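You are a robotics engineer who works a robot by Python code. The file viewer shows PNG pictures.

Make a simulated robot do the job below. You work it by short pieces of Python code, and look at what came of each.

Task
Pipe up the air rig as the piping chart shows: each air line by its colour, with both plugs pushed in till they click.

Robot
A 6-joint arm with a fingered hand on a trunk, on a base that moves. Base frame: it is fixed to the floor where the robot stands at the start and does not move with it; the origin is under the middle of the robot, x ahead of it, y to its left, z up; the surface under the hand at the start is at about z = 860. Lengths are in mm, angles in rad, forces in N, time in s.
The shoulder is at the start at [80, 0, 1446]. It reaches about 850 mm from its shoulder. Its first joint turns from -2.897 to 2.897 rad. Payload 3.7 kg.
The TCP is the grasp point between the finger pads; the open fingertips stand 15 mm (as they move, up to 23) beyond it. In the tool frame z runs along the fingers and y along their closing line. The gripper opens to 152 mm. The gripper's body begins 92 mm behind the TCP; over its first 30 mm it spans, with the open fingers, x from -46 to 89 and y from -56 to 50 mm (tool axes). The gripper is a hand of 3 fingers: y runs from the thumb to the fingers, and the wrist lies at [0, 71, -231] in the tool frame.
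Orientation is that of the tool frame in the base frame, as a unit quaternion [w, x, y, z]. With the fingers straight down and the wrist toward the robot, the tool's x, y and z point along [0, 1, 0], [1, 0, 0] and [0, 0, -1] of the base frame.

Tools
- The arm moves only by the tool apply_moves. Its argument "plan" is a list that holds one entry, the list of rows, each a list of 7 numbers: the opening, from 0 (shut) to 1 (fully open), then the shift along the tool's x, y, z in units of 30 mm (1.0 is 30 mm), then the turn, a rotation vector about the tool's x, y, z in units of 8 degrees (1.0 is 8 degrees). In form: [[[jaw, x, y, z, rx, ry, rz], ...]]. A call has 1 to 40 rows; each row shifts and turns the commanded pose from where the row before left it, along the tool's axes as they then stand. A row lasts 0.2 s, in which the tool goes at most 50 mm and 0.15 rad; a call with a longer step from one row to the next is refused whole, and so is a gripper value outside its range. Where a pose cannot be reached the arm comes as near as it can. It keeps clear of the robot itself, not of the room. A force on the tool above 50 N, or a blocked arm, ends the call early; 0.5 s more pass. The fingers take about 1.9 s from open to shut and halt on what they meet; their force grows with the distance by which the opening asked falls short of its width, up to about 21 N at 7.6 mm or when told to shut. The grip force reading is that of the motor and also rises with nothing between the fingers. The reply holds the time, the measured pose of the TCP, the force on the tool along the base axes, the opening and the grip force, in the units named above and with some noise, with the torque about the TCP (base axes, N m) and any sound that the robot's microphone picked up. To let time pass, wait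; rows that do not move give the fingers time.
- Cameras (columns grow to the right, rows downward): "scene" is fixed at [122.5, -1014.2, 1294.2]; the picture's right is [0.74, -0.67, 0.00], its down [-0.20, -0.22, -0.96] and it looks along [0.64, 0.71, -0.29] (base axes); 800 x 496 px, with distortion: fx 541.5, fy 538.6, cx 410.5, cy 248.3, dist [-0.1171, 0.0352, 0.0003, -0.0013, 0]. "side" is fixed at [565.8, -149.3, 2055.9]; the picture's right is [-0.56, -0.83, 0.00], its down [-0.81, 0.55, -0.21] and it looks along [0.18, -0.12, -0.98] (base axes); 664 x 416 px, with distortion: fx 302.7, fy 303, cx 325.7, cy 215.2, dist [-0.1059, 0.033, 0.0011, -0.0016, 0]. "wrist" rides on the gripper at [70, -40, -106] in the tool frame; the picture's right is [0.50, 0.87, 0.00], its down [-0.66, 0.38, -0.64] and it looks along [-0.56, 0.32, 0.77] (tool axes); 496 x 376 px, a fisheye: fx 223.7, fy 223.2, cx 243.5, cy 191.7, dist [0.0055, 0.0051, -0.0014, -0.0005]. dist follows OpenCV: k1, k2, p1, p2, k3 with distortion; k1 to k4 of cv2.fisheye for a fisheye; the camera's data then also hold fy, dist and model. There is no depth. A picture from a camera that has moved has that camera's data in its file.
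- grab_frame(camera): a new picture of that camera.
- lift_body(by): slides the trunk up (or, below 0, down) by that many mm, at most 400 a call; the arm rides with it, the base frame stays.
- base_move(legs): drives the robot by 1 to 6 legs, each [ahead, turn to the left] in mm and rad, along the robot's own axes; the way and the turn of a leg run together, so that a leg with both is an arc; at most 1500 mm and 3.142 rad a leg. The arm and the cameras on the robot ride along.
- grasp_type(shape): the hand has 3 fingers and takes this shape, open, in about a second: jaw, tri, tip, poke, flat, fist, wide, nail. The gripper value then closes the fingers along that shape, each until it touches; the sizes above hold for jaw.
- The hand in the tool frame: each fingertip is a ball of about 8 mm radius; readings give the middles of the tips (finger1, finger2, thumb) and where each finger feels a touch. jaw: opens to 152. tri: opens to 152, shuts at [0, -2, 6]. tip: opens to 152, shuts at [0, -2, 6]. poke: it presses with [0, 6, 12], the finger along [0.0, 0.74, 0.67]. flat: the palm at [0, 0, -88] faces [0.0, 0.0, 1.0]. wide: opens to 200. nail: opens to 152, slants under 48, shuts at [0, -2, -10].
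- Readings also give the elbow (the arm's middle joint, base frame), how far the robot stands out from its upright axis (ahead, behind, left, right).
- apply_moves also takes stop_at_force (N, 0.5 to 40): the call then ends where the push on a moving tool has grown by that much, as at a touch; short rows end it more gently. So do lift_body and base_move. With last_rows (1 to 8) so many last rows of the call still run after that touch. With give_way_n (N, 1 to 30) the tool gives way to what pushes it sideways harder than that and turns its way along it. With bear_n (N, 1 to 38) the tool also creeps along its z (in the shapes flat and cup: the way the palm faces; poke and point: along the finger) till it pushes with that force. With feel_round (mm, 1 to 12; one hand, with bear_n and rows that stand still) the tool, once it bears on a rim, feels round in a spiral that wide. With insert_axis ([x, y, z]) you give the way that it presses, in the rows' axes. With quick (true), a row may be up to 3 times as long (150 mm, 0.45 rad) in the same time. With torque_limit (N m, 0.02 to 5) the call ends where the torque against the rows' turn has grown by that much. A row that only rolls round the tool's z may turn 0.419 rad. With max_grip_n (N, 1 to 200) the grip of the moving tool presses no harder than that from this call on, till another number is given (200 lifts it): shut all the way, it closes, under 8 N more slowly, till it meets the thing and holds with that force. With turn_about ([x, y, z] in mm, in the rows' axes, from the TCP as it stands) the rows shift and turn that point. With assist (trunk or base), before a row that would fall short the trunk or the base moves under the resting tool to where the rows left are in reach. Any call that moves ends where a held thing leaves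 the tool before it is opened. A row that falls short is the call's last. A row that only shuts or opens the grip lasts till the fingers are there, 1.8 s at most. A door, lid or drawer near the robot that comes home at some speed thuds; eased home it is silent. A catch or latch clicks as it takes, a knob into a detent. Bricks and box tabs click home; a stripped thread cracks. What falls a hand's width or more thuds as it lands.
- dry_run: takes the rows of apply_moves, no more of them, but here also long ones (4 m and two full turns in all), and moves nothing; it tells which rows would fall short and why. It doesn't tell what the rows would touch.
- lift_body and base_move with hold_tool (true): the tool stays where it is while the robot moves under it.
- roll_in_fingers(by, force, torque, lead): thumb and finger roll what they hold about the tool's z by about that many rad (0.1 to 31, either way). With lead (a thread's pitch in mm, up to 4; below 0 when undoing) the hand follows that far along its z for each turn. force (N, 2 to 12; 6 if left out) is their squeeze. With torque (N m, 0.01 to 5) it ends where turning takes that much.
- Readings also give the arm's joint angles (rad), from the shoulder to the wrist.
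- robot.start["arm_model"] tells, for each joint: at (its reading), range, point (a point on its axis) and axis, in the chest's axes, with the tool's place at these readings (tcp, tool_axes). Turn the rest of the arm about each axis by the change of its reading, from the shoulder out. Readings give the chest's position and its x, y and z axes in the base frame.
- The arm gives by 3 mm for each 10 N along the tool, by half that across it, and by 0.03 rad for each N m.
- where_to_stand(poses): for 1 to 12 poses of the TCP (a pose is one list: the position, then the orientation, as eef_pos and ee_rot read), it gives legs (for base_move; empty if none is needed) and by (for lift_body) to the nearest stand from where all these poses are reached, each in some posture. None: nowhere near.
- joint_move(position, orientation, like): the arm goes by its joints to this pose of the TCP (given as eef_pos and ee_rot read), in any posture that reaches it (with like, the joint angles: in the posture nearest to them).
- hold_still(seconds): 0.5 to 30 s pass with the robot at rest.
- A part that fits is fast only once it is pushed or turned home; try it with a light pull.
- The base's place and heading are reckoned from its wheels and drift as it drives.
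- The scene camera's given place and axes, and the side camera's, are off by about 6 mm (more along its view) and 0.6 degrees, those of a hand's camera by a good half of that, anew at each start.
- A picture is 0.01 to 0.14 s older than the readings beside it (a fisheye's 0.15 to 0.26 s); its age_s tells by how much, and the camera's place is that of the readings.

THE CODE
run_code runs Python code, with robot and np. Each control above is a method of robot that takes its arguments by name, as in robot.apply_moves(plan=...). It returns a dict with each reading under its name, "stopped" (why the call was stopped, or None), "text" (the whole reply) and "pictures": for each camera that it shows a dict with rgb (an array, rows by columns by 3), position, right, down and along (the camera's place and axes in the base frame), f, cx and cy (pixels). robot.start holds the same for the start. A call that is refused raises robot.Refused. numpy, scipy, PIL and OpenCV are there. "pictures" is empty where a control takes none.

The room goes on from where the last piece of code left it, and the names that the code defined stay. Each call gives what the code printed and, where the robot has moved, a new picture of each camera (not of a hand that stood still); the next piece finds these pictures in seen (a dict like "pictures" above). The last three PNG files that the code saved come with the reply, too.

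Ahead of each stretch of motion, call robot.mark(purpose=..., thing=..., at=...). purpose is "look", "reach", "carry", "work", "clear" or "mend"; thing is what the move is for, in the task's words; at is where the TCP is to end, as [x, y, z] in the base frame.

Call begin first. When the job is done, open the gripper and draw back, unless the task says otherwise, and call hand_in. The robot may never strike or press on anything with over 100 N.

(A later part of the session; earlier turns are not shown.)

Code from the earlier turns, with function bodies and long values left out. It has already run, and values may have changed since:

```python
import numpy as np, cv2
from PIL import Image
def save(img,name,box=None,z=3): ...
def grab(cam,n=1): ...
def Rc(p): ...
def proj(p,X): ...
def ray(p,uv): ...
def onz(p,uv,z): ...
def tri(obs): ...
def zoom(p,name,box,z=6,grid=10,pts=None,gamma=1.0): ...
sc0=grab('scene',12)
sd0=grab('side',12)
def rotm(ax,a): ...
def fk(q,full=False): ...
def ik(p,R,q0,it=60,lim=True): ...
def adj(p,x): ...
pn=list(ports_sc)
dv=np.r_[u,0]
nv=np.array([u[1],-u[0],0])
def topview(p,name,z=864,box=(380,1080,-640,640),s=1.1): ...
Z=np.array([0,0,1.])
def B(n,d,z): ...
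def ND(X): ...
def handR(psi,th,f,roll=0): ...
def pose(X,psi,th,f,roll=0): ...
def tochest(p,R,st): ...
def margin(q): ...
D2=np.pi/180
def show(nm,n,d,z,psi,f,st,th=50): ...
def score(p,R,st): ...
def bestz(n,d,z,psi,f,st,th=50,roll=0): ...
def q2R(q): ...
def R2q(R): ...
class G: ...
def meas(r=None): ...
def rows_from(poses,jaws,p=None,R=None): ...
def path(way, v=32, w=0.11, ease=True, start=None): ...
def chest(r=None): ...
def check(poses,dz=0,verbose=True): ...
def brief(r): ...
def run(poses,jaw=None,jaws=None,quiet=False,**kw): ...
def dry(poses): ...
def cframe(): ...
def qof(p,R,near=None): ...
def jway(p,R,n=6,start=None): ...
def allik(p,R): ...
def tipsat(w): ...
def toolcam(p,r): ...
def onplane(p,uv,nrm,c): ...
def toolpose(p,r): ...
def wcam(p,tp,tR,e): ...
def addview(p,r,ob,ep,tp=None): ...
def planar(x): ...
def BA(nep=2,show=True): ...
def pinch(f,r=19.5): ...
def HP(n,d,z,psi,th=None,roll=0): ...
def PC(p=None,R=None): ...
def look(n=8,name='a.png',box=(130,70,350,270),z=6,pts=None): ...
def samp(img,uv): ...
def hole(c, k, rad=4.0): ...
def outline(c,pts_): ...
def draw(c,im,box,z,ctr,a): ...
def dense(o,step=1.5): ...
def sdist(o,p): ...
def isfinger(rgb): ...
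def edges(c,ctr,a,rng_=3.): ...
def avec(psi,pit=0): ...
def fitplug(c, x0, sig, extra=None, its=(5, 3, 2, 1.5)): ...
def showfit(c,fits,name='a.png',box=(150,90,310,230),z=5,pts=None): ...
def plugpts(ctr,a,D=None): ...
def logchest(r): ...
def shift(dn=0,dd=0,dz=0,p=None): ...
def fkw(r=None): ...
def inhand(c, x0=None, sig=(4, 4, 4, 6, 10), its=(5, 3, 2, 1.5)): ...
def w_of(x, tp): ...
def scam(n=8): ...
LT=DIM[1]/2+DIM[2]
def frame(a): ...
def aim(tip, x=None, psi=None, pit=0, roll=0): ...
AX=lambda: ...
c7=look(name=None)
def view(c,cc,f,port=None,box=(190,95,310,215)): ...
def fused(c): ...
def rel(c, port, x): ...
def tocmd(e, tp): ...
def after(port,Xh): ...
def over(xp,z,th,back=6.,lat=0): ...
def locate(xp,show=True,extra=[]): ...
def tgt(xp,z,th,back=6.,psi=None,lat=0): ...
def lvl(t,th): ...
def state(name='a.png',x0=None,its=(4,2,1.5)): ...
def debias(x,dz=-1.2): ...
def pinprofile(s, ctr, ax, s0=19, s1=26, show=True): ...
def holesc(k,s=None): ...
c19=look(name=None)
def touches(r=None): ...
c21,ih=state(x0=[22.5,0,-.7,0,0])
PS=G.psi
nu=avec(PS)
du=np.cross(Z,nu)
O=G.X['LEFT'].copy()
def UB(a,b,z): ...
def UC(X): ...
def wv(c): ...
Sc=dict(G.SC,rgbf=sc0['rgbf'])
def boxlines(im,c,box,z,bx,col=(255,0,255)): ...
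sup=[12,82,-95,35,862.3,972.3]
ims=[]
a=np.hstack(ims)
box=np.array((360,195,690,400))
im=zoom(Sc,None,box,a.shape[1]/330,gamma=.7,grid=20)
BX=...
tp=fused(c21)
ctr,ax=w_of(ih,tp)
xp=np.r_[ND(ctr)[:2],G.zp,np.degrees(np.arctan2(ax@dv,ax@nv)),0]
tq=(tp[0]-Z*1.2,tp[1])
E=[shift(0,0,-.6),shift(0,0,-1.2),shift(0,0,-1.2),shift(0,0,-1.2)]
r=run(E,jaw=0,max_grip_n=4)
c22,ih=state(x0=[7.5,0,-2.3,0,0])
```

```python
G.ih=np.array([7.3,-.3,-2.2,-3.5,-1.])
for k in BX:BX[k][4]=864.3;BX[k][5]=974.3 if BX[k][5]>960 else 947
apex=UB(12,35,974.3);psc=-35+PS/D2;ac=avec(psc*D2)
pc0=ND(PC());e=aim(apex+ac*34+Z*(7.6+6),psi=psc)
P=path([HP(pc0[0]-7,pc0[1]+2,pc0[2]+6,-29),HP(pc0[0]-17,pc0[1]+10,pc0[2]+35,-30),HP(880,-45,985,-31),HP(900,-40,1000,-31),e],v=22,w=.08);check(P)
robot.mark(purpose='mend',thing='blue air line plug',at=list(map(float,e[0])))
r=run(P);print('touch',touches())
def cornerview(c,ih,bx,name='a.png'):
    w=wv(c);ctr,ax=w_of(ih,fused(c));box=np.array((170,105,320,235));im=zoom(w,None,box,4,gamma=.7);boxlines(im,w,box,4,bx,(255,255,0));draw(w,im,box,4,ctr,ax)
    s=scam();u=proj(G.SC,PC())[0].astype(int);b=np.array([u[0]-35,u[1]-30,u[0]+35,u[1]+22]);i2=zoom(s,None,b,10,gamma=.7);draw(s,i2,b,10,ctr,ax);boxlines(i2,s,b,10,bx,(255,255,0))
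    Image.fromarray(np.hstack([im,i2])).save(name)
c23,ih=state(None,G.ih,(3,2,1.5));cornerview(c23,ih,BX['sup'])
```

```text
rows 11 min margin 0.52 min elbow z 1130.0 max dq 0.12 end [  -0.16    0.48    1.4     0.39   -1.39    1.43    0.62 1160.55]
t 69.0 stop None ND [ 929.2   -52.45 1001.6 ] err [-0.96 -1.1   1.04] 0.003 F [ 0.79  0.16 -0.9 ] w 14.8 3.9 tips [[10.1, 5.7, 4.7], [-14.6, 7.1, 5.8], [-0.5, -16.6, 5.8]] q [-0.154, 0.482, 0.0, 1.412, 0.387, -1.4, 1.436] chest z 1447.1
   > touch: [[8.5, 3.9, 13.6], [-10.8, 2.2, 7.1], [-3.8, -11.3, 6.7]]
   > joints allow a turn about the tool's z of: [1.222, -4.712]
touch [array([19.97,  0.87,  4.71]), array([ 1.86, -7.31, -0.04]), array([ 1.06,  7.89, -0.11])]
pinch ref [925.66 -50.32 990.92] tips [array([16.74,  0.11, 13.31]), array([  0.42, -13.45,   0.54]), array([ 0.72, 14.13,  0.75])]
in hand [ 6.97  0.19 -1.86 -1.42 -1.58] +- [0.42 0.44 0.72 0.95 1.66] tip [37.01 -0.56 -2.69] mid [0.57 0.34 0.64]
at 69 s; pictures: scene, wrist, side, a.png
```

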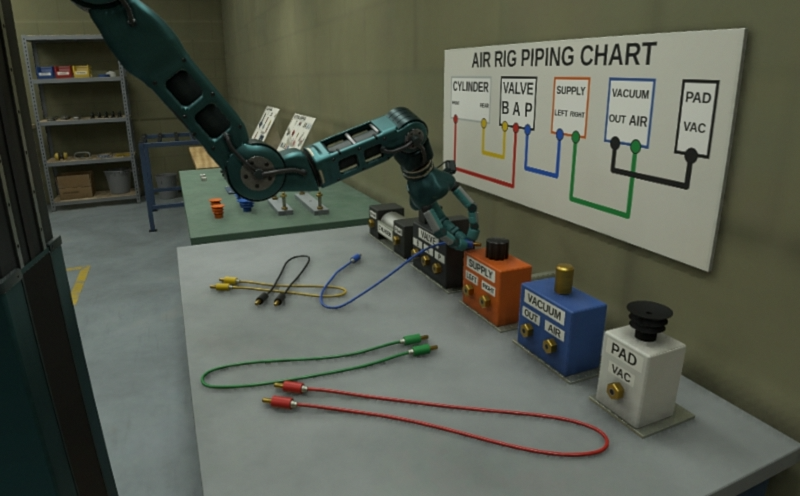

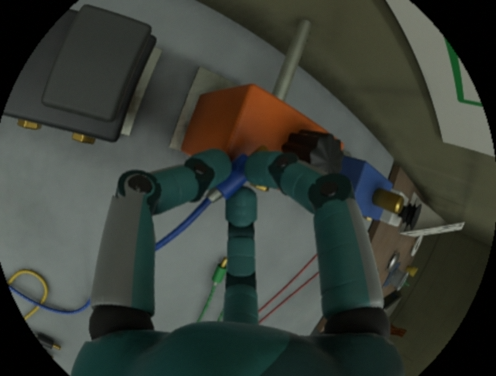

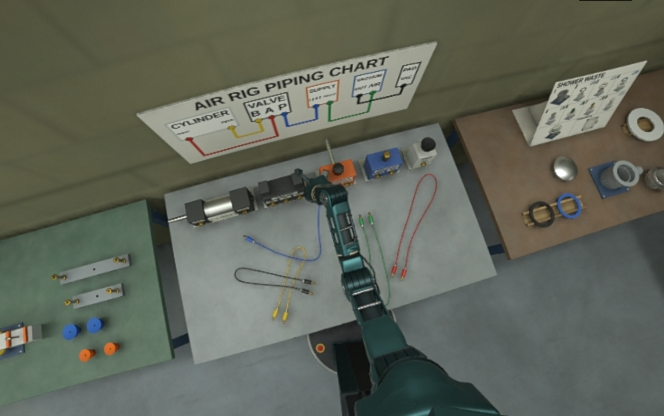

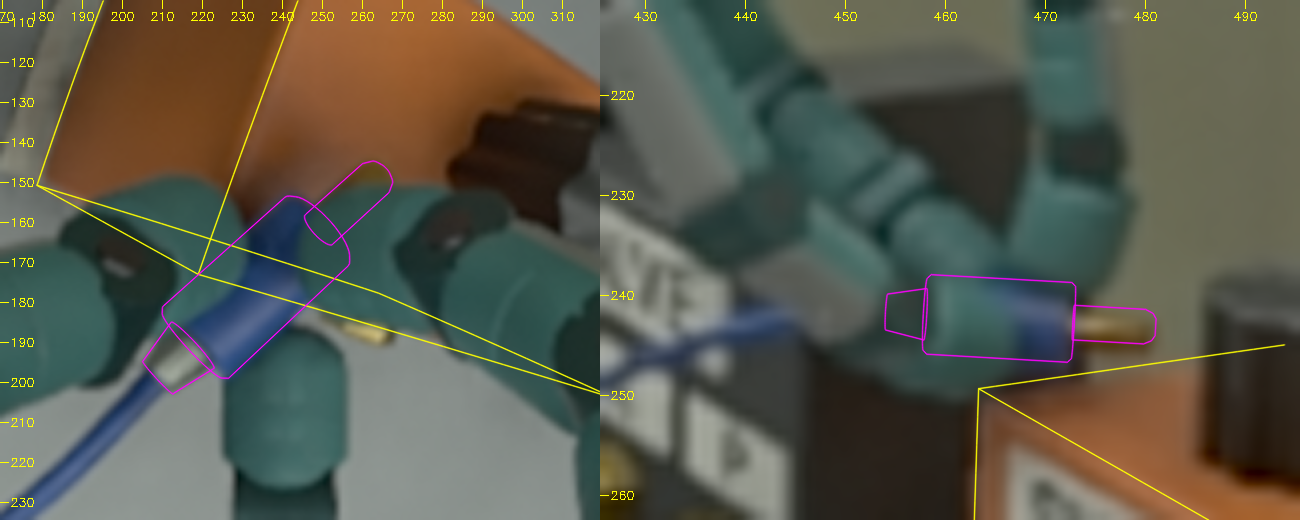

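```python
G.ih=ih.copy();tp=fused(c23)
MT=np.array([-7.55,-4.75,5.8])
def atM(X,psi,th):
    R=handR(psi*D2,th*D2,'1');return X-R@MT,R
Mx=apex-ac*2.8;Mx[2]=0;hp=psc+1.5
seq=[(988,35),(985.5,35),(984,37),(982.7,40),(981.5,43.5),(980.3,47),(979,50.5),(978,54),(977,57),(977,57)]
E=[tocmd(atM(Mx+Z*z,hp,th),tp) for z,th in seq];check(E)
r=run(E);TH=57*D2;print('touch',touches())
c24,ih=state(None,[7,0,4,-1.5,0],(5,3,2,1.5));cornerview(c24,ih,BX['sup'])
```

```text
rows 10 min margin 0.64 min elbow z 1129.0 max dq 0.07 end [  -0.27    0.28    1.47    0.16   -0.95    1.4     1.06 1128.84]
t 71.5 stop None ND [925.57 -48.49 994.2 ] err [-1.98 -0.06  7.51] 0.012 F [-4.02  0.04 10.2 ] w 15.7 4.1 tips [[10.5, 6.0, 5.7], [-13.5, 8.2, 5.2], [-0.5, -16.6, 5.8]] q [-0.271, 0.279, 0.0, 1.491, 0.148, -0.956, 1.405] chest z 1446.2
   > touch: [[7.3, 2.5, 12.5], [-10.9, 3.1, 6.5], [-2.4, -10.4, 6.1]]
   > joints allow a turn about the tool's z of: [0.698, -4.887]
touch [array([14.89,  1.49, 10.99]), array([ 1.43, -8.13,  1.29]), array([1.43, 7.81, 2.02])]
pinch ref [926.77 -47.47 981.03] tips [array([11.64,  0.05, 18.48]), array([  0.5 , -13.85,   2.25]), array([ 0.39, 14.13,  0.96])]
in hand [ 5.89  0.2   2.5  -0.24 19.16] +- [0.56 0.42 0.56 1.08 1.68] tip [34.29  0.08 12.36] mid [0.45 0.14 1.6 ]
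at 71 s; pictures: scene, wrist, side, a.png
```

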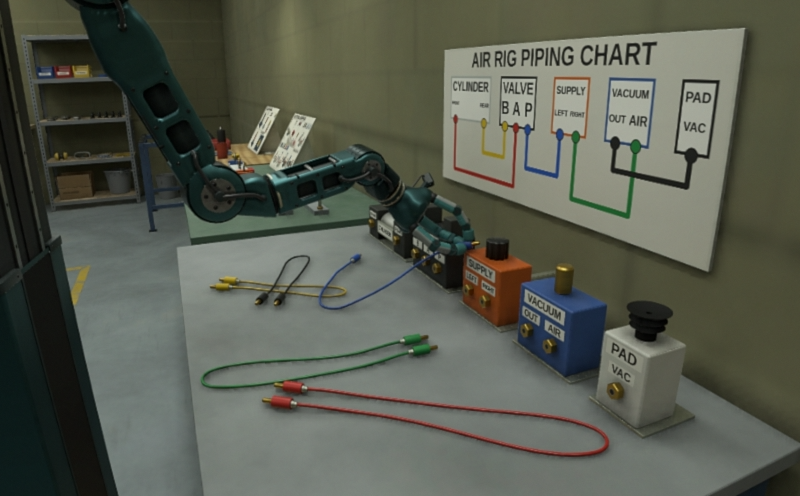

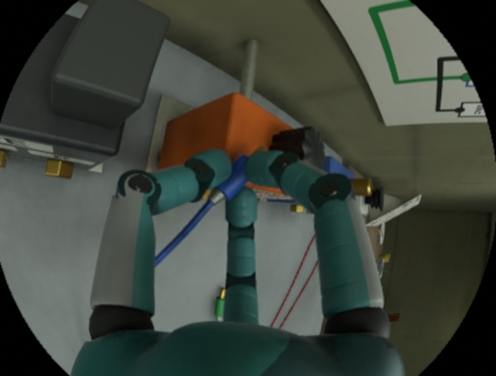

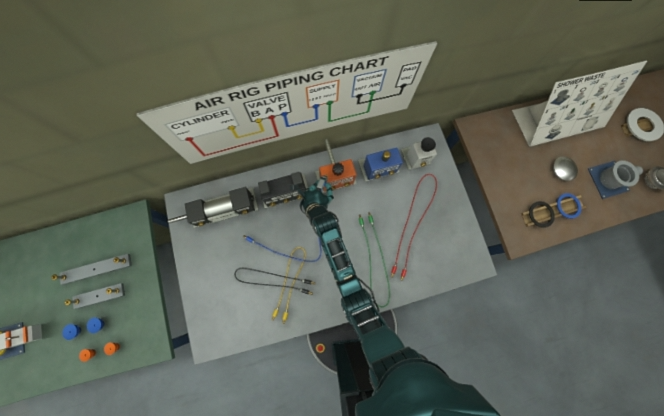

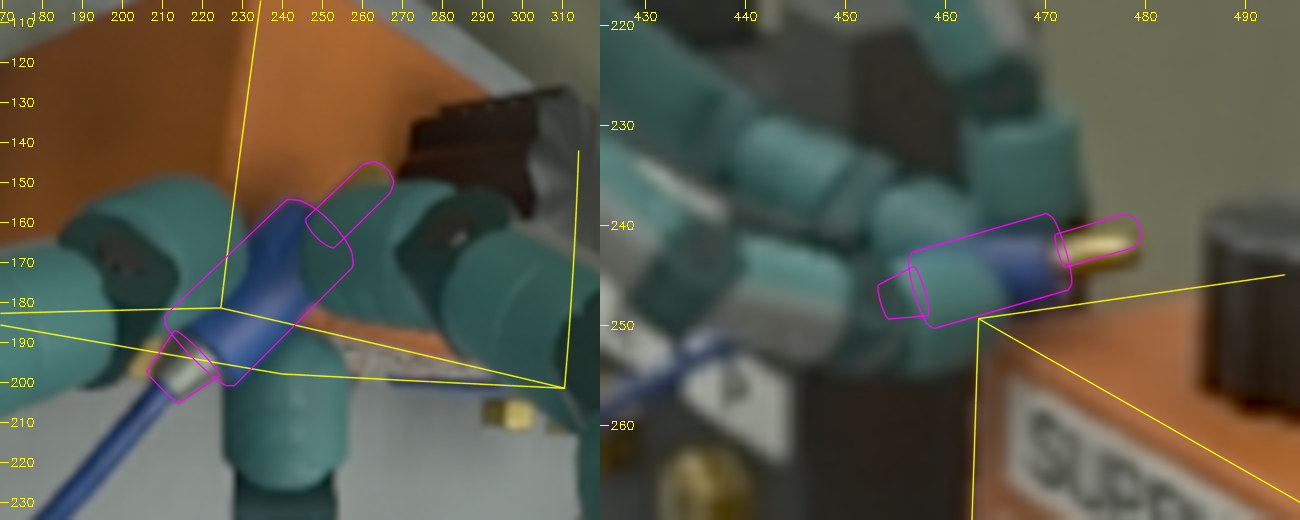

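```python
r=run([(G.p,G.R)]*4,jaw=0,max_grip_n=1.5);print('touch',touches())
c25,ih=state(None,[6,0,4,0,8],(5,3,2,1.5));cornerview(c25,ih,BX['sup'])
```

```text
t 72.8 stop None ND [927.78 -49.76 988.5 ] err [ 0.24 -1.33  1.81] 0.006 F [ 0.44 -1.33  2.1 ] w 14.7 1.3 tips [[12.7, 7.4, 5.9], [-13.7, 7.9, 6.8], [-0.5, -16.6, 5.8]] q [-0.271, 0.281, 0.0, 1.48, 0.152, -0.953, 1.403] chest z 1445.9
   > mean force: [-2.19, 0.63, 7.29]
   > touch: [[8.1, 3.5, 9.5], [-9.9, 3.2, 5.4], [-2.4, -10.2, 5.2]]
   > joints allow a turn about the tool's z of: [0.698, -4.887]
touch [array([13.02,  1.02, 13.62]), array([ 1.01, -7.72,  2.66]), array([0.73, 7.63, 2.59])]
pinch ref [927.57 -47.89 977.15] tips [array([13.23, -0.06, 20.56]), array([  1.67, -13.69,   1.1 ]), array([ 0.39, 14.13,  0.96])]
in hand [ 6.5  -0.1   5.83 -3.07  2.11] +- [0.52 0.42 0.58 0.75 1.02] tip [36.49 -1.71  6.93] mid [1.03 0.22 1.03]
at 73 s; pictures: scene, wrist, side, a.png
```

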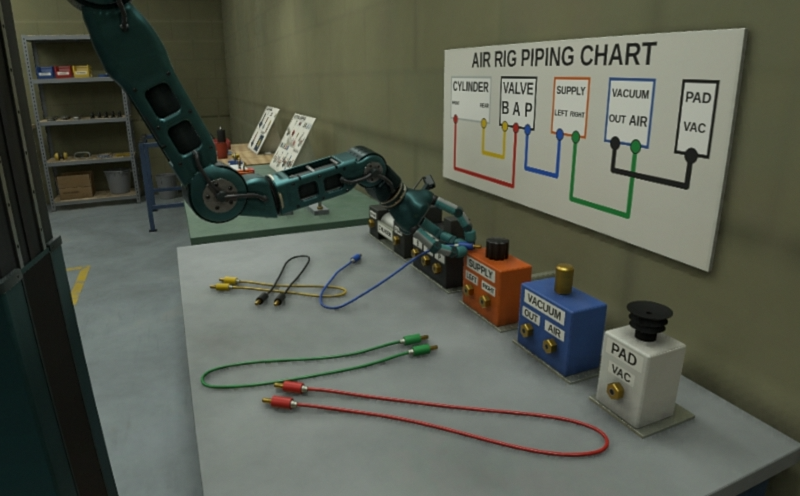

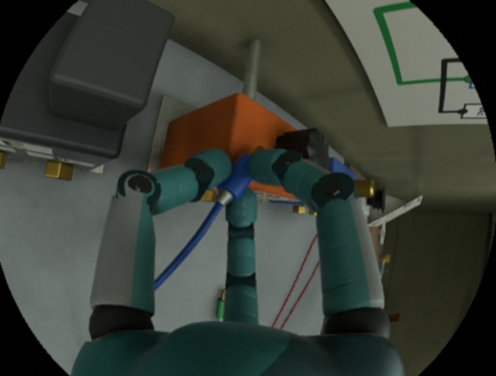

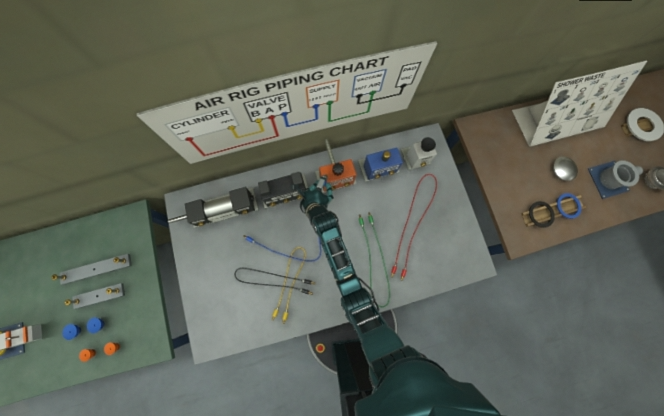

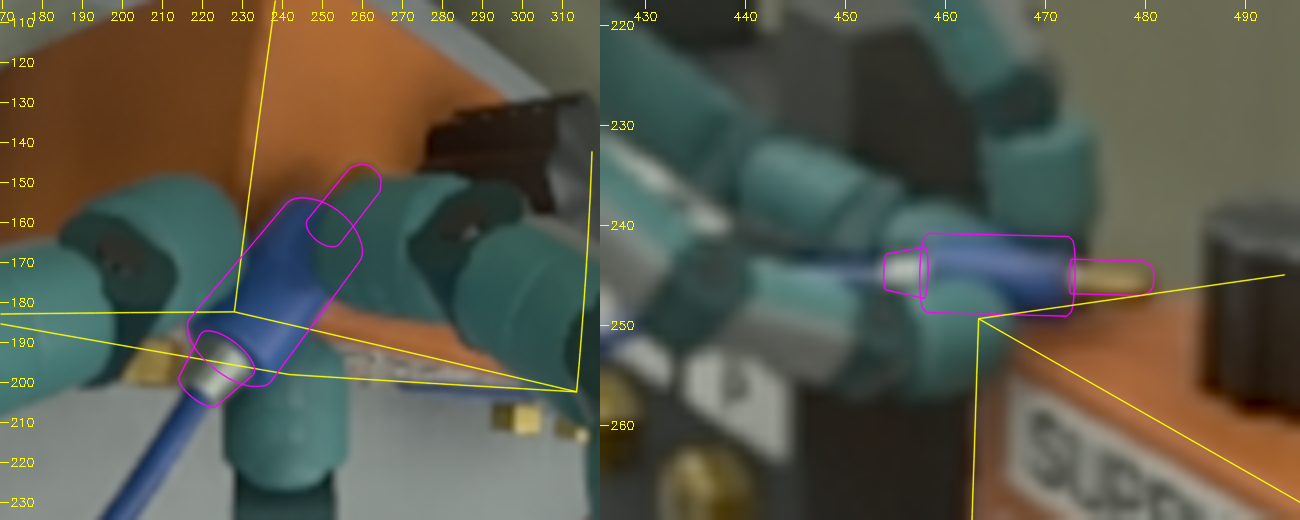

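```python
E=[tocmd(atM(Mx+Z*z,hp,th),tp) for z,th in [(976,60),(975.2,63),(975.2,63)]]
r=run(E,jaw=0,max_grip_n=1.5,quiet=True);TH=63*D2;print(ND(np.array(r['force'])),'touch',touches())
E=[(G.p,G.R)]*3+path([tocmd(atM(Mx-ac*3+Z*987,hp,63),tp),tocmd(atM(Mx-ac*22+Z*992,hp,63),tp),tocmd(atM(B(868,-55,975),-20,63),tp)],v=14,w=.08)
robot.mark(purpose='carry',thing='blue air line plug',at=list(map(float,HP(870,-85,900,0)[0])))
r=run(E,jaw=0,max_grip_n=10);print('touch',touches())
c26,ih=state('a.png',[6.5,0,7,-2,-5],(6,4,2,1.5))
```

```text
Traceback (most recent call last):
  File "code51", line 3, in <module>
    r=run(E,jaw=0,max_grip_n=1.5,quiet=True);TH=63*D2;print(ND(np.array(r['force'])),'touch',touches())
  File "code12", line 50, in run
    r=robot.apply_moves(plan=[rows[i:i+40]],**kw);G.r=r
Refused: row 1 steps farther than a row can; nothing moved
at 73 s; pictures: scene, wrist, side
```

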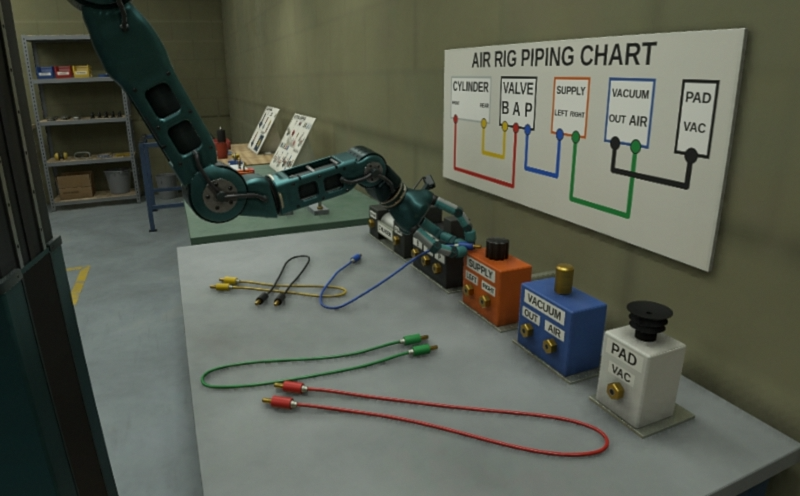

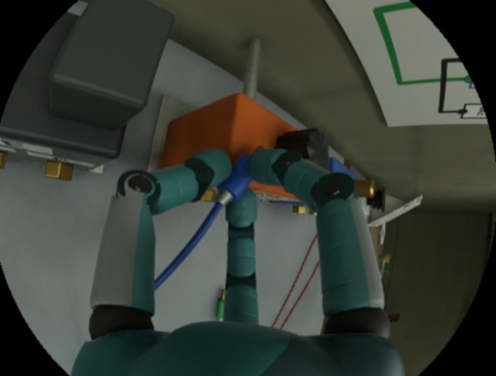

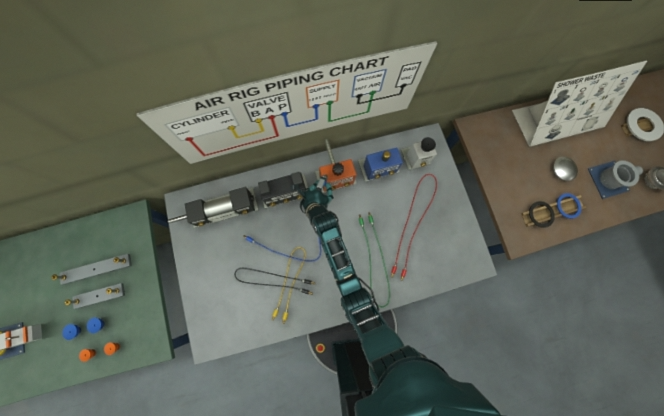

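```python
G.off=np.zeros(3);G.offR=np.eye(3)
def sync(tp): G.off=G.p-tp[0];G.offR=tp[1].T@G.R
def C(e): return e[0]+G.off,e[1]@G.offR
e0=atM(Mx+Z*977,hp,57);sync(e0);print(G.off)
E=[C(atM(Mx+Z*z,hp,th)) for z,th in [(976,60),(975.2,63),(975.2,63)]]
r=run(E,jaw=0,max_grip_n=1.5,quiet=True);TH=63*D2;print(ND(np.array(r['force'])),'touch',touches())
E=[(G.p,G.R)]*3+path([C(atM(Mx-ac*3+Z*987,hp,63)),C(atM(Mx-ac*22+Z*992,hp,63)),C(atM(B(868,-55,975),-20,63))],v=14,w=.08)
robot.mark(purpose='carry',thing='blue air line plug',at=list(map(float,HP(870,-85,900,0)[0])))
r=run(E,jaw=0,max_grip_n=10);print('touch',touches())
c26,ih=state('a.png',[6.5,0,7,-2,-5],(6,4,2,1.5))
```

```text
[ 1.07  0.89 -0.94]
[ 0.66 -0.1   2.4 ] touch [array([12.78,  0.22, 15.18]), array([ 0.73, -6.69,  5.19]), array([1.1 , 6.49, 4.36])]
t 76.8 stop None ND [867.94 -54.16 985.1 ] err [ 0.37 -0.41  0.46] 0.005 F [ 0.1   0.35 -0.5 ] w 14.3 7.0 tips [[11.3, 7.2, 6.0], [-13.0, 8.6, 4.5], [-0.2, -14.8, 5.8]] q [-0.161, 0.031, 0.0, 1.726, 0.421, -0.963, 0.969] chest z 1445.9
   > touch: [[6.7, 4.1, 8.2], [-9.6, 4.0, 4.8], [-0.3, -9.0, 5.0]]
   > joints allow a turn about the tool's z of: [1.047, -4.887]
touch [array([ 9.95, -0.2 , 14.68]), array([ 0.49, -8.26,  3.61]), array([1.37, 7.64, 4.9 ])]
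pinch ref [868.02 -53.74 972.74] tips [array([10.5 , -0.59, 20.61]), array([ -0.07, -13.95,   3.17]), array([ 0.81, 12.72,  2.03])]
in hand [ 6.53 -0.76  6.68 -2.91 -4.93] +- [0.66 0.44 0.61 0.79 0.81] tip [36.45 -2.28  4.1 ] mid [ 0.37 -0.62  2.6 ]
at 77 s; pictures: scene, wrist, side, a.png
```

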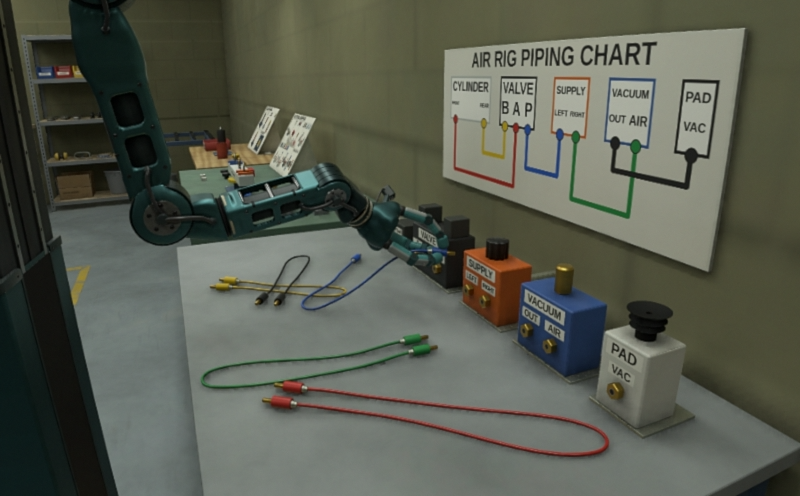

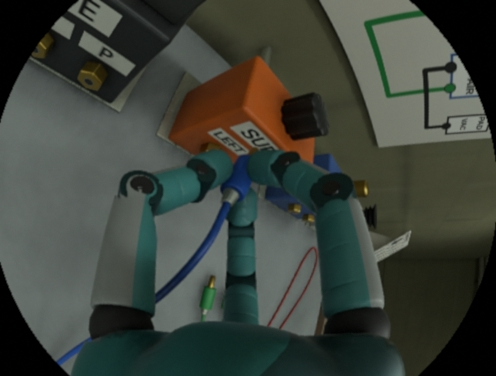

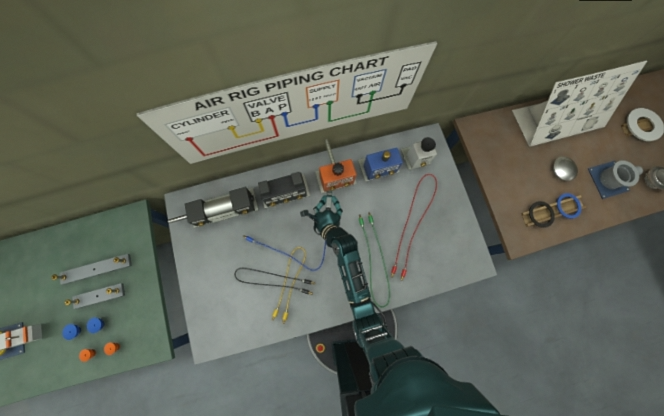

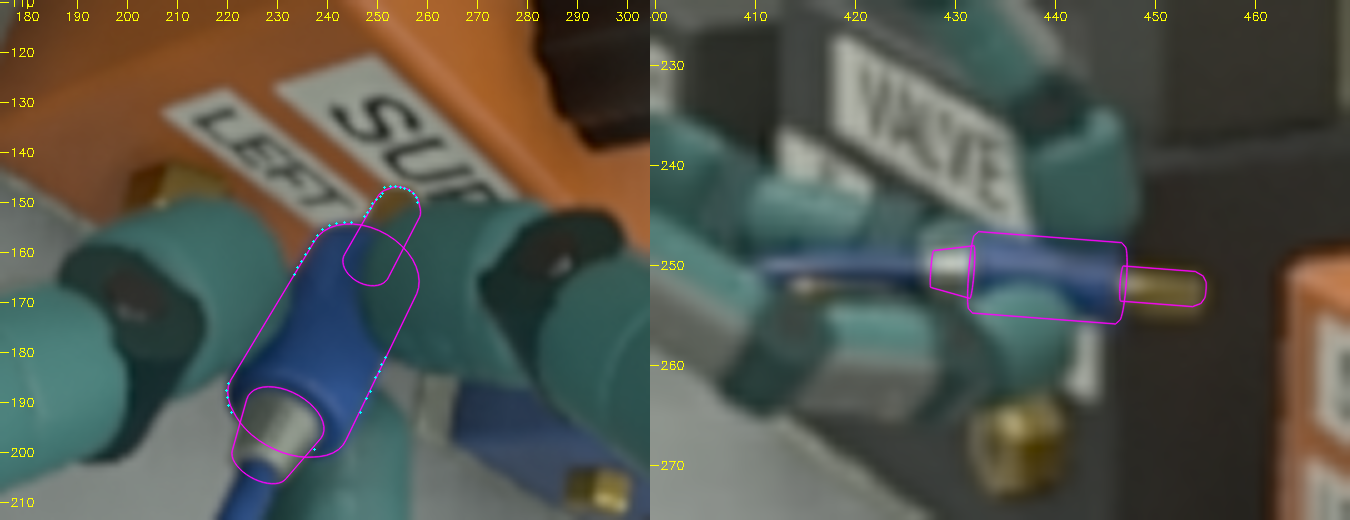

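```python
G.ih=ih.copy();sync(fused(c26));Xp=G.X['LEFT']
P=path([C(aim(Xp-AX()*28+Z*25+dv*6,psi=-5)),C(aim(Xp-AX()*14))],v=16,w=.08);check(P)
r=run(P,jaw=0,max_grip_n=200);print('touch',touches())
c27,ih=state('a.png',G.ih,(5,3,2,1.5));tip,ax,Xh,tp=rel(c27,'LEFT',ih)
s=scam(12);ctr,ax=w_of(ih,tp);pinprofile(s,ctr+G.X['LEFT']-Xh,ax)
```

```text
rows 9 min margin 0.84 min elbow z 1104.0 max dq 0.18 end [   0.18    0.13    1.26    0.96   -1.11   -0.04    0.9  1111.71]
t 79.2 stop None ND [865.61 -88.53 909.  ] err [-0.44 -2.33  0.27] 0.006 F [ 0.38  0.76 -1.1 ] w 14.6 14.4 tips [[9.9, 5.9, 4.9], [-13.5, 6.2, 4.9], [0.3, -14.5, 5.0]] q [0.183, 0.129, 0.0, 1.255, 0.956, -1.117, -0.042] chest z 1445.9
   > touch: [[5.4, 3.9, 7.0], [-9.2, 4.4, 5.2], [-0.8, -8.2, 4.1]]
   > joints allow a turn about the tool's z of: [2.094, -3.665]
touch [array([ 8.33, -0.68, 14.14]), array([ 1.1 , -8.41,  3.91]), array([0.56, 6.7 , 5.28])]
pinch ref [867.89 -87.36 897.18] tips [array([ 8.68, -0.16, 19.45]), array([ -0.45, -12.12,   1.53]), array([ 0.36, 12.71,  2.91])]
in hand [ 4.69  0.17  7.65 -1.02 -6.58] +- [0.72 0.44 0.71 2.1  2.31] tip [34.55 -0.36  4.2 ] mid [-0.05  0.29  2.22]
hole score 197 tip [901.93 -85.75 904.23] axis yaw,pitch [ 1.9 -1.8] | tip-hole: map [-15.6    0.25   0.05] z [-14.39  -0.33   0.05] n [-15.6    0.25   0.8 ] near [-15.31   0.11   0.63]
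lower edge -> centre -2.98 chroma centre -2.70
at 79 s; pictures: scene, wrist, side, a.png
```

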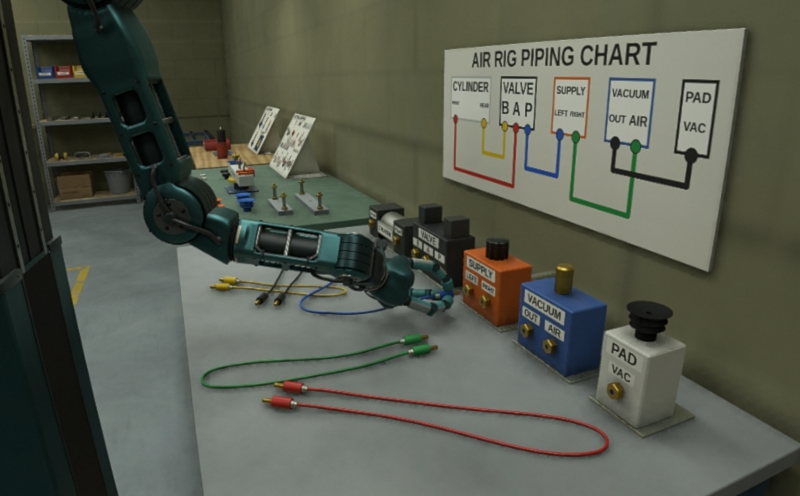

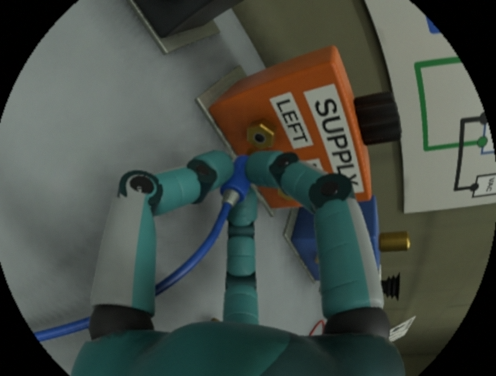

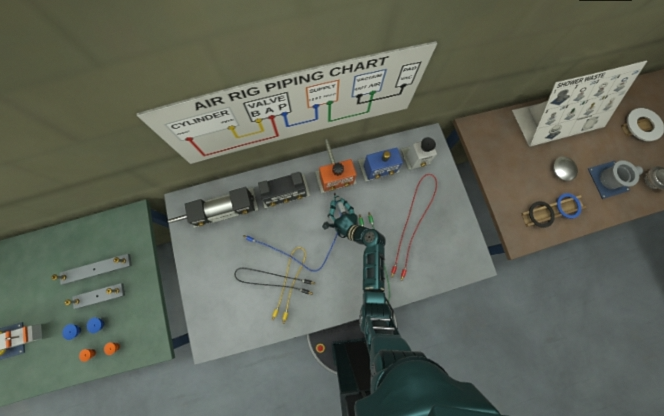

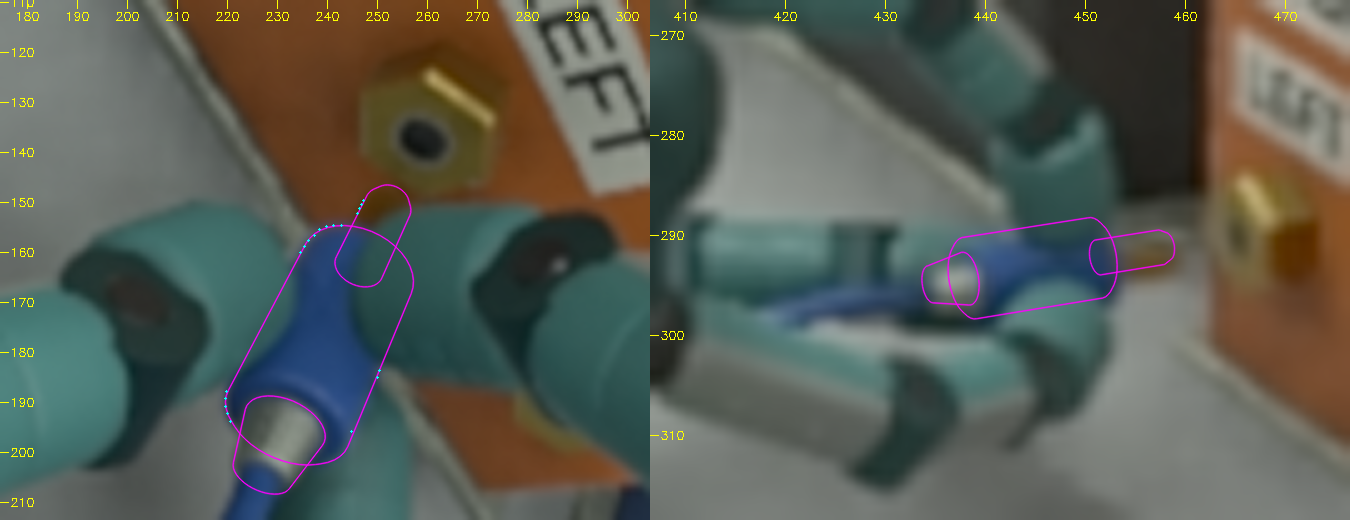

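```python
def edges(c,ctr,a,rng_=3.,thr=5):
    body,pin,fer=[outline(c,x) for x in plugpts(ctr,a)];img=c['rgbf'];out=[];wr=c['model']=='fisheye'
    s=np.arange(-rng_-2,rng_+2.01,.25)
    for o,others in ((body,(pin,fer)),(pin,(body,))):
        p,n=dense(o,1.5 if o is body and wr else 1.);keep=np.ones(len(p),bool)
        for x in others:keep&=sdist(x,p)>(1.5 if wr else .8)
        p,n=p[keep],n[keep];pr=samp(img,p[:,None]+s[None,:,None]*n[:,None]);lg=np.sqrt(pr+1)*16
        gr=np.linalg.norm(lg[:,4:]-lg[:,:-4],axis=-1);ss=s[2:-2];gr=gr*(np.abs(ss)<=rng_)*np.exp(-ss**2/(2*(rng_*1.2)**2));i=gr.argmax(1);E=[]
        for k in range(len(p)):
            j=i[k]+2;far=wr and 222<p[k,0]<260 and p[k,1]>183 and G.r['grip_force']>.8
            if gr[k,i[k]]<thr or isfinger(pr[k,max(0,j-7)]) or (isfinger(pr[k,min(len(s)-1,j+7)]) and not far) or abs(ss[i[k]])>rng_-.2:continue
            w=np.clip(gr[k]-.6*gr[k,i[k]],0,None)*(np.abs(ss-ss[i[k]])<1.5);E.append(p[k]+n[k]*(w@ss/w.sum()))
        out.append(np.array(E).reshape(-1,2))
    return out
SCO={k:0. for k in pn}
def both(c,s,port,x0,usescene=True,name='a.png',its=(3,2,1.5)):
    # in-hand pose from the hand picture, with the pin's height checked in the scene picture; all relative to the hole
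    tp=fused(c);cw=wcam(c['raw'],*tp,G.we);uv,o,sc_=hole(cw,port,6);X=G.X[port];d=ray(cw,uv);Xh=cw['position']+d*((X-cw['position'])@d)
    cc=wcam(c['raw'],*HP(0,0,0,0),G.we);tips_=np.array([lvl(t,TH/D2) for t in c['rd']['fingertips']]);mid=tips_[1:].mean(0)
    def ex(y,zs=None):
        a=ND(avec(y[3]*D2,y[4]*D2));v=y[:3]+a*(mid[0]-y[0])/a[0];r=[(v[1]-.5*mid[1])/.6]
        if zs is not None:
            ct,ax=w_of(y,tp);r.append((proj(s,ct+ax*22+X-Xh)[0,1]-zs[0])/zs[1]/.5)
        return r
    sig=np.array([4,4,4,6,8.]);f=fitplug(cc,x0,sig,ex,its);x1=f[0].copy()
    ct,ax=w_of(f[0],tp);lo,ch=pinprofile(s,ct+X-Xh,ax,show=False);q=ct+ax*22+X-Xh;k=abs(proj(s,q+Z)[0,1]-proj(s,q)[0,1])
    if usescene:
        zs=(proj(s,q+Z*(lo+.8))[0,1],k);f=fitplug(cc,f[0],sig,lambda y:ex(y,zs),(2,1.5))
    ct,ax=w_of(f[0],tp);tip=ct+ax*LT
    print('hole',o,round(sc_),'wrist only',x1,'scene dz %.1f %.1f'%(lo+.8,ch+.8),'\nfinal',f[0],f[2],'tip-hole',UC(tip)-UC(Xh),'yaw,pitch',np.round([np.degrees(np.arctan2(ax@du,ax@nu)),np.degrees(np.arcsin(ax[2]))],1))
    box=(215,118,290,215);a=showfit(cc,[f],None,box,6);cv2.drawMarker(a,tuple(((uv-box[:2]+.5)*6).astype(int)),(255,255,0),cv2.MARKER_CROSS,9,1)
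    u=proj(s,ct+ax*14)[0].astype(int);b=np.array([u[0]-26,u[1]-16,u[0]+24,u[1]+16]);im=zoom(s,None,b,582/32,gamma=.7);draw(s,im,b,582/32,ct+X-Xh-Z*.8,ax)
    Image.fromarray(np.hstack([a,im[:582]])).save(name)
    return f[0],Xh,tp
s27=s;ih,Xh,tp=both(c27,s27,'LEFT',[5.5,0,7,-2,-8])
```

```text
hole (np.float64(0.0), np.float64(-0.75)) 197 wrist only [ 5.1  -0.01  7.34 -3.15 -9.11] scene dz -1.2 -0.6 
final [ 5.54 -0.52  6.71 -3.05 -9.41] [0.46 0.4  0.48 0.7  0.83] tip-hole [-14.42  -1.49  -1.71] yaw,pitch [-0.1 -4.6]
at 79 s; pictures: a.png
```

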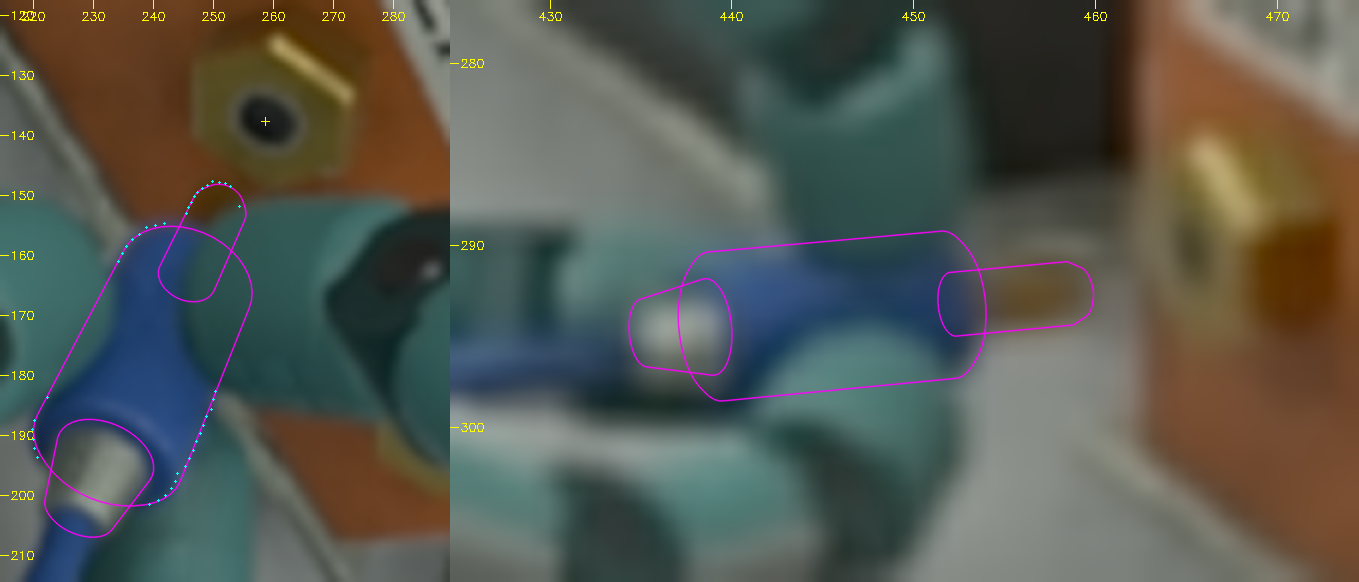

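```python
G.ih=ih.copy();sync(tp)
robot.mark(purpose='work',thing='blue air line plug',at=list(map(float,aim(Xh+AX()*16)[0])))
P=path([C(aim(Xh-AX()*4))],v=5,w=.04,ease=False)+[C(aim(Xh+AX()*s)) for s in np.arange(-2.5,19,1.5)]
r=run(P,stop_at_force=10)
def depth(Xh):
    e=meas();f=fkw();tp=((e[0]+f[0])/2,f[1]);ctr,ax=w_of(G.ih,tp);return UC(ctr+ax*LT)-UC(Xh)
print('depth',depth(Xh),'touch',touches())
c28=after('LEFT',Xh)
```

```text
t 82.2 stop stopped in row 13: the force on the tool changed by as much as was asked; the commanded pose now lies on the row's line, as far along as the tool got ND [881.24 -85.15 906.1 ] err [-17.31  -0.56  -1.35] 0.005 F [-2.84  0.64  0.2 ] w 15.3 20.7 tips [[9.9, 5.9, 4.9], [-11.5, 6.8, 5.1], [0.3, -14.5, 5.0]] q [0.166, 0.169, 0.0, 1.126, 1.056, -1.018, -0.194] chest z 1445.7
   > touch: [[4.9, 2.7, 6.7], [-9.3, 3.3, 5.1], [-0.7, -9.6, 4.5]]
   > joints allow a turn about the tool's z of: [1.571, -3.665]
   > stopped in row 13: the force on the tool changed by as much as was asked; the commanded pose now lies on the row's line, as far along as the tool got
depth [ 1.45  1.39 -1.2 ] touch [array([ 7.59,  0.11, 13.35]), array([ 0.72, -7.51,  3.39]), array([0.64, 7.96, 4.55])]
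tip-hole if unshifted [ 1.51  1.9  -1.2 ] torque [-0.   -0.02  0.02]
at 82 s; pictures: scene, wrist, side, a.png
```

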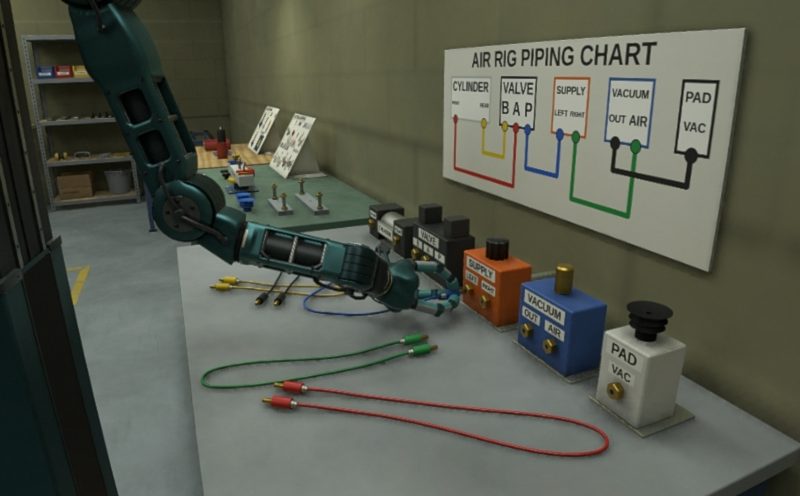

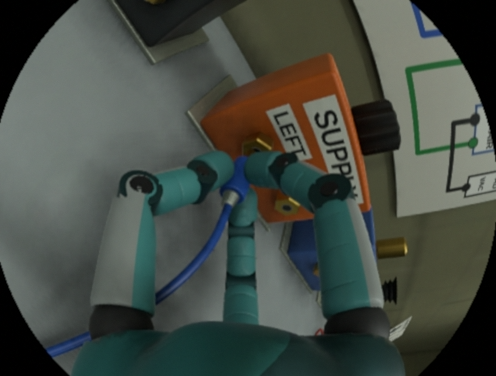

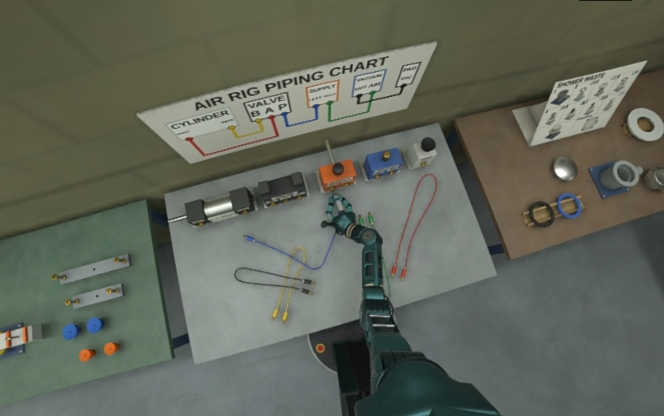

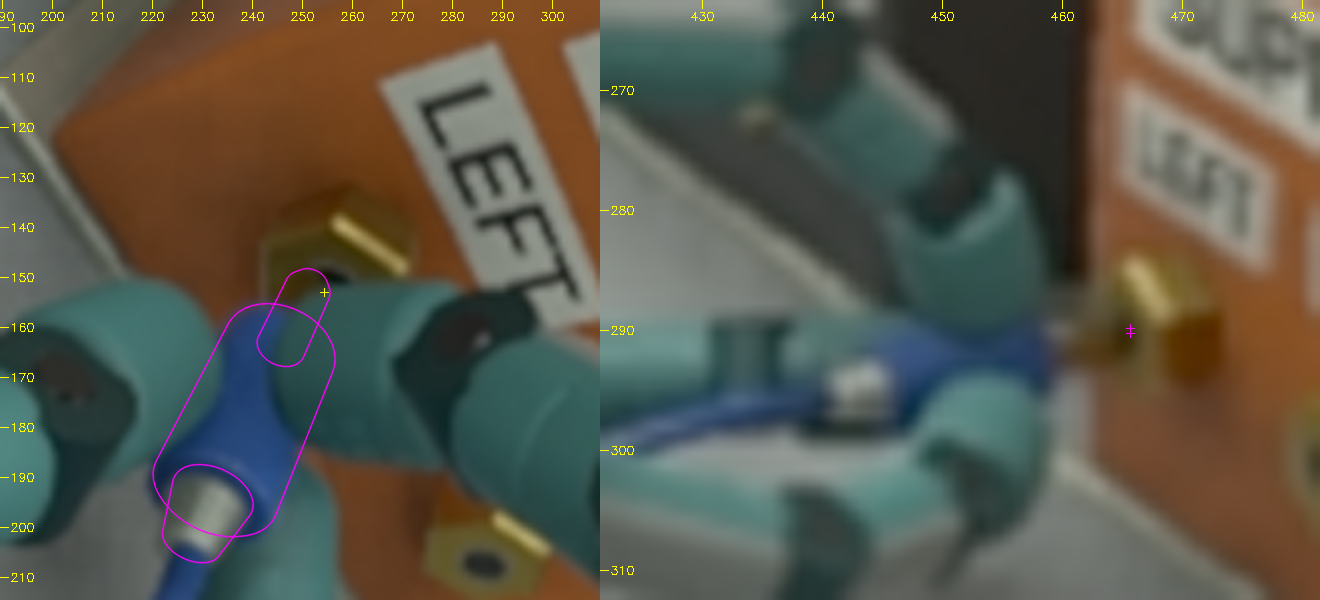

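```python
G.R=P[-1][1]
def feel(F=16,rad=3.5):
    ax=G.R.T@AX();r=robot.apply_moves(plan=[[[0,0,0,0,0,0,0]]*3],bear_n=F,feel_round=rad,insert_axis=list(map(float,ax)));G.r=r
    e=meas();G.p=(e[0]+fkw()[0])/2;brief(r);return r
r=feel();print('depth',depth(Xh),'touch',touches())
c29=after('LEFT',Xh)
```

```text
t 99.1 stop None ND [882.09 -85.82 903.3 ] err [-0.24 -0.51  0.26] 0.007 F [-6.23 -0.9  -0.6 ] w 15.3 21.0 tips [[9.7, 5.7, 4.9], [-13.1, 7.1, 5.3], [0.3, -14.5, 5.0]] q [0.168, 0.178, 0.0, 1.103, 1.061, -1.014, -0.206] chest z 1445.7
   > mean force: [-4.7, 1.27, 0.14]
   > touch: [[3.5, 2.3, 6.3], [-8.6, 3.6, 3.4], [-1.3, -9.3, 3.5]]
   > joints allow a turn about the tool's z of: [1.396, -3.491]
   > the tool went since the first touch: [0.2, -1.3, -3.3]
depth [ 2.29  0.49 -4.31] touch [array([ 6.59, -0.24, 12.28]), array([-0.45, -7.42,  4.84]), array([-0.42,  7.4 ,  4.68])]
tip-hole if unshifted [ 2.25  1.03 -4.48] torque [ 0.    0.03 -0.01]
at 99 s; pictures: scene, wrist, side, a.png
```

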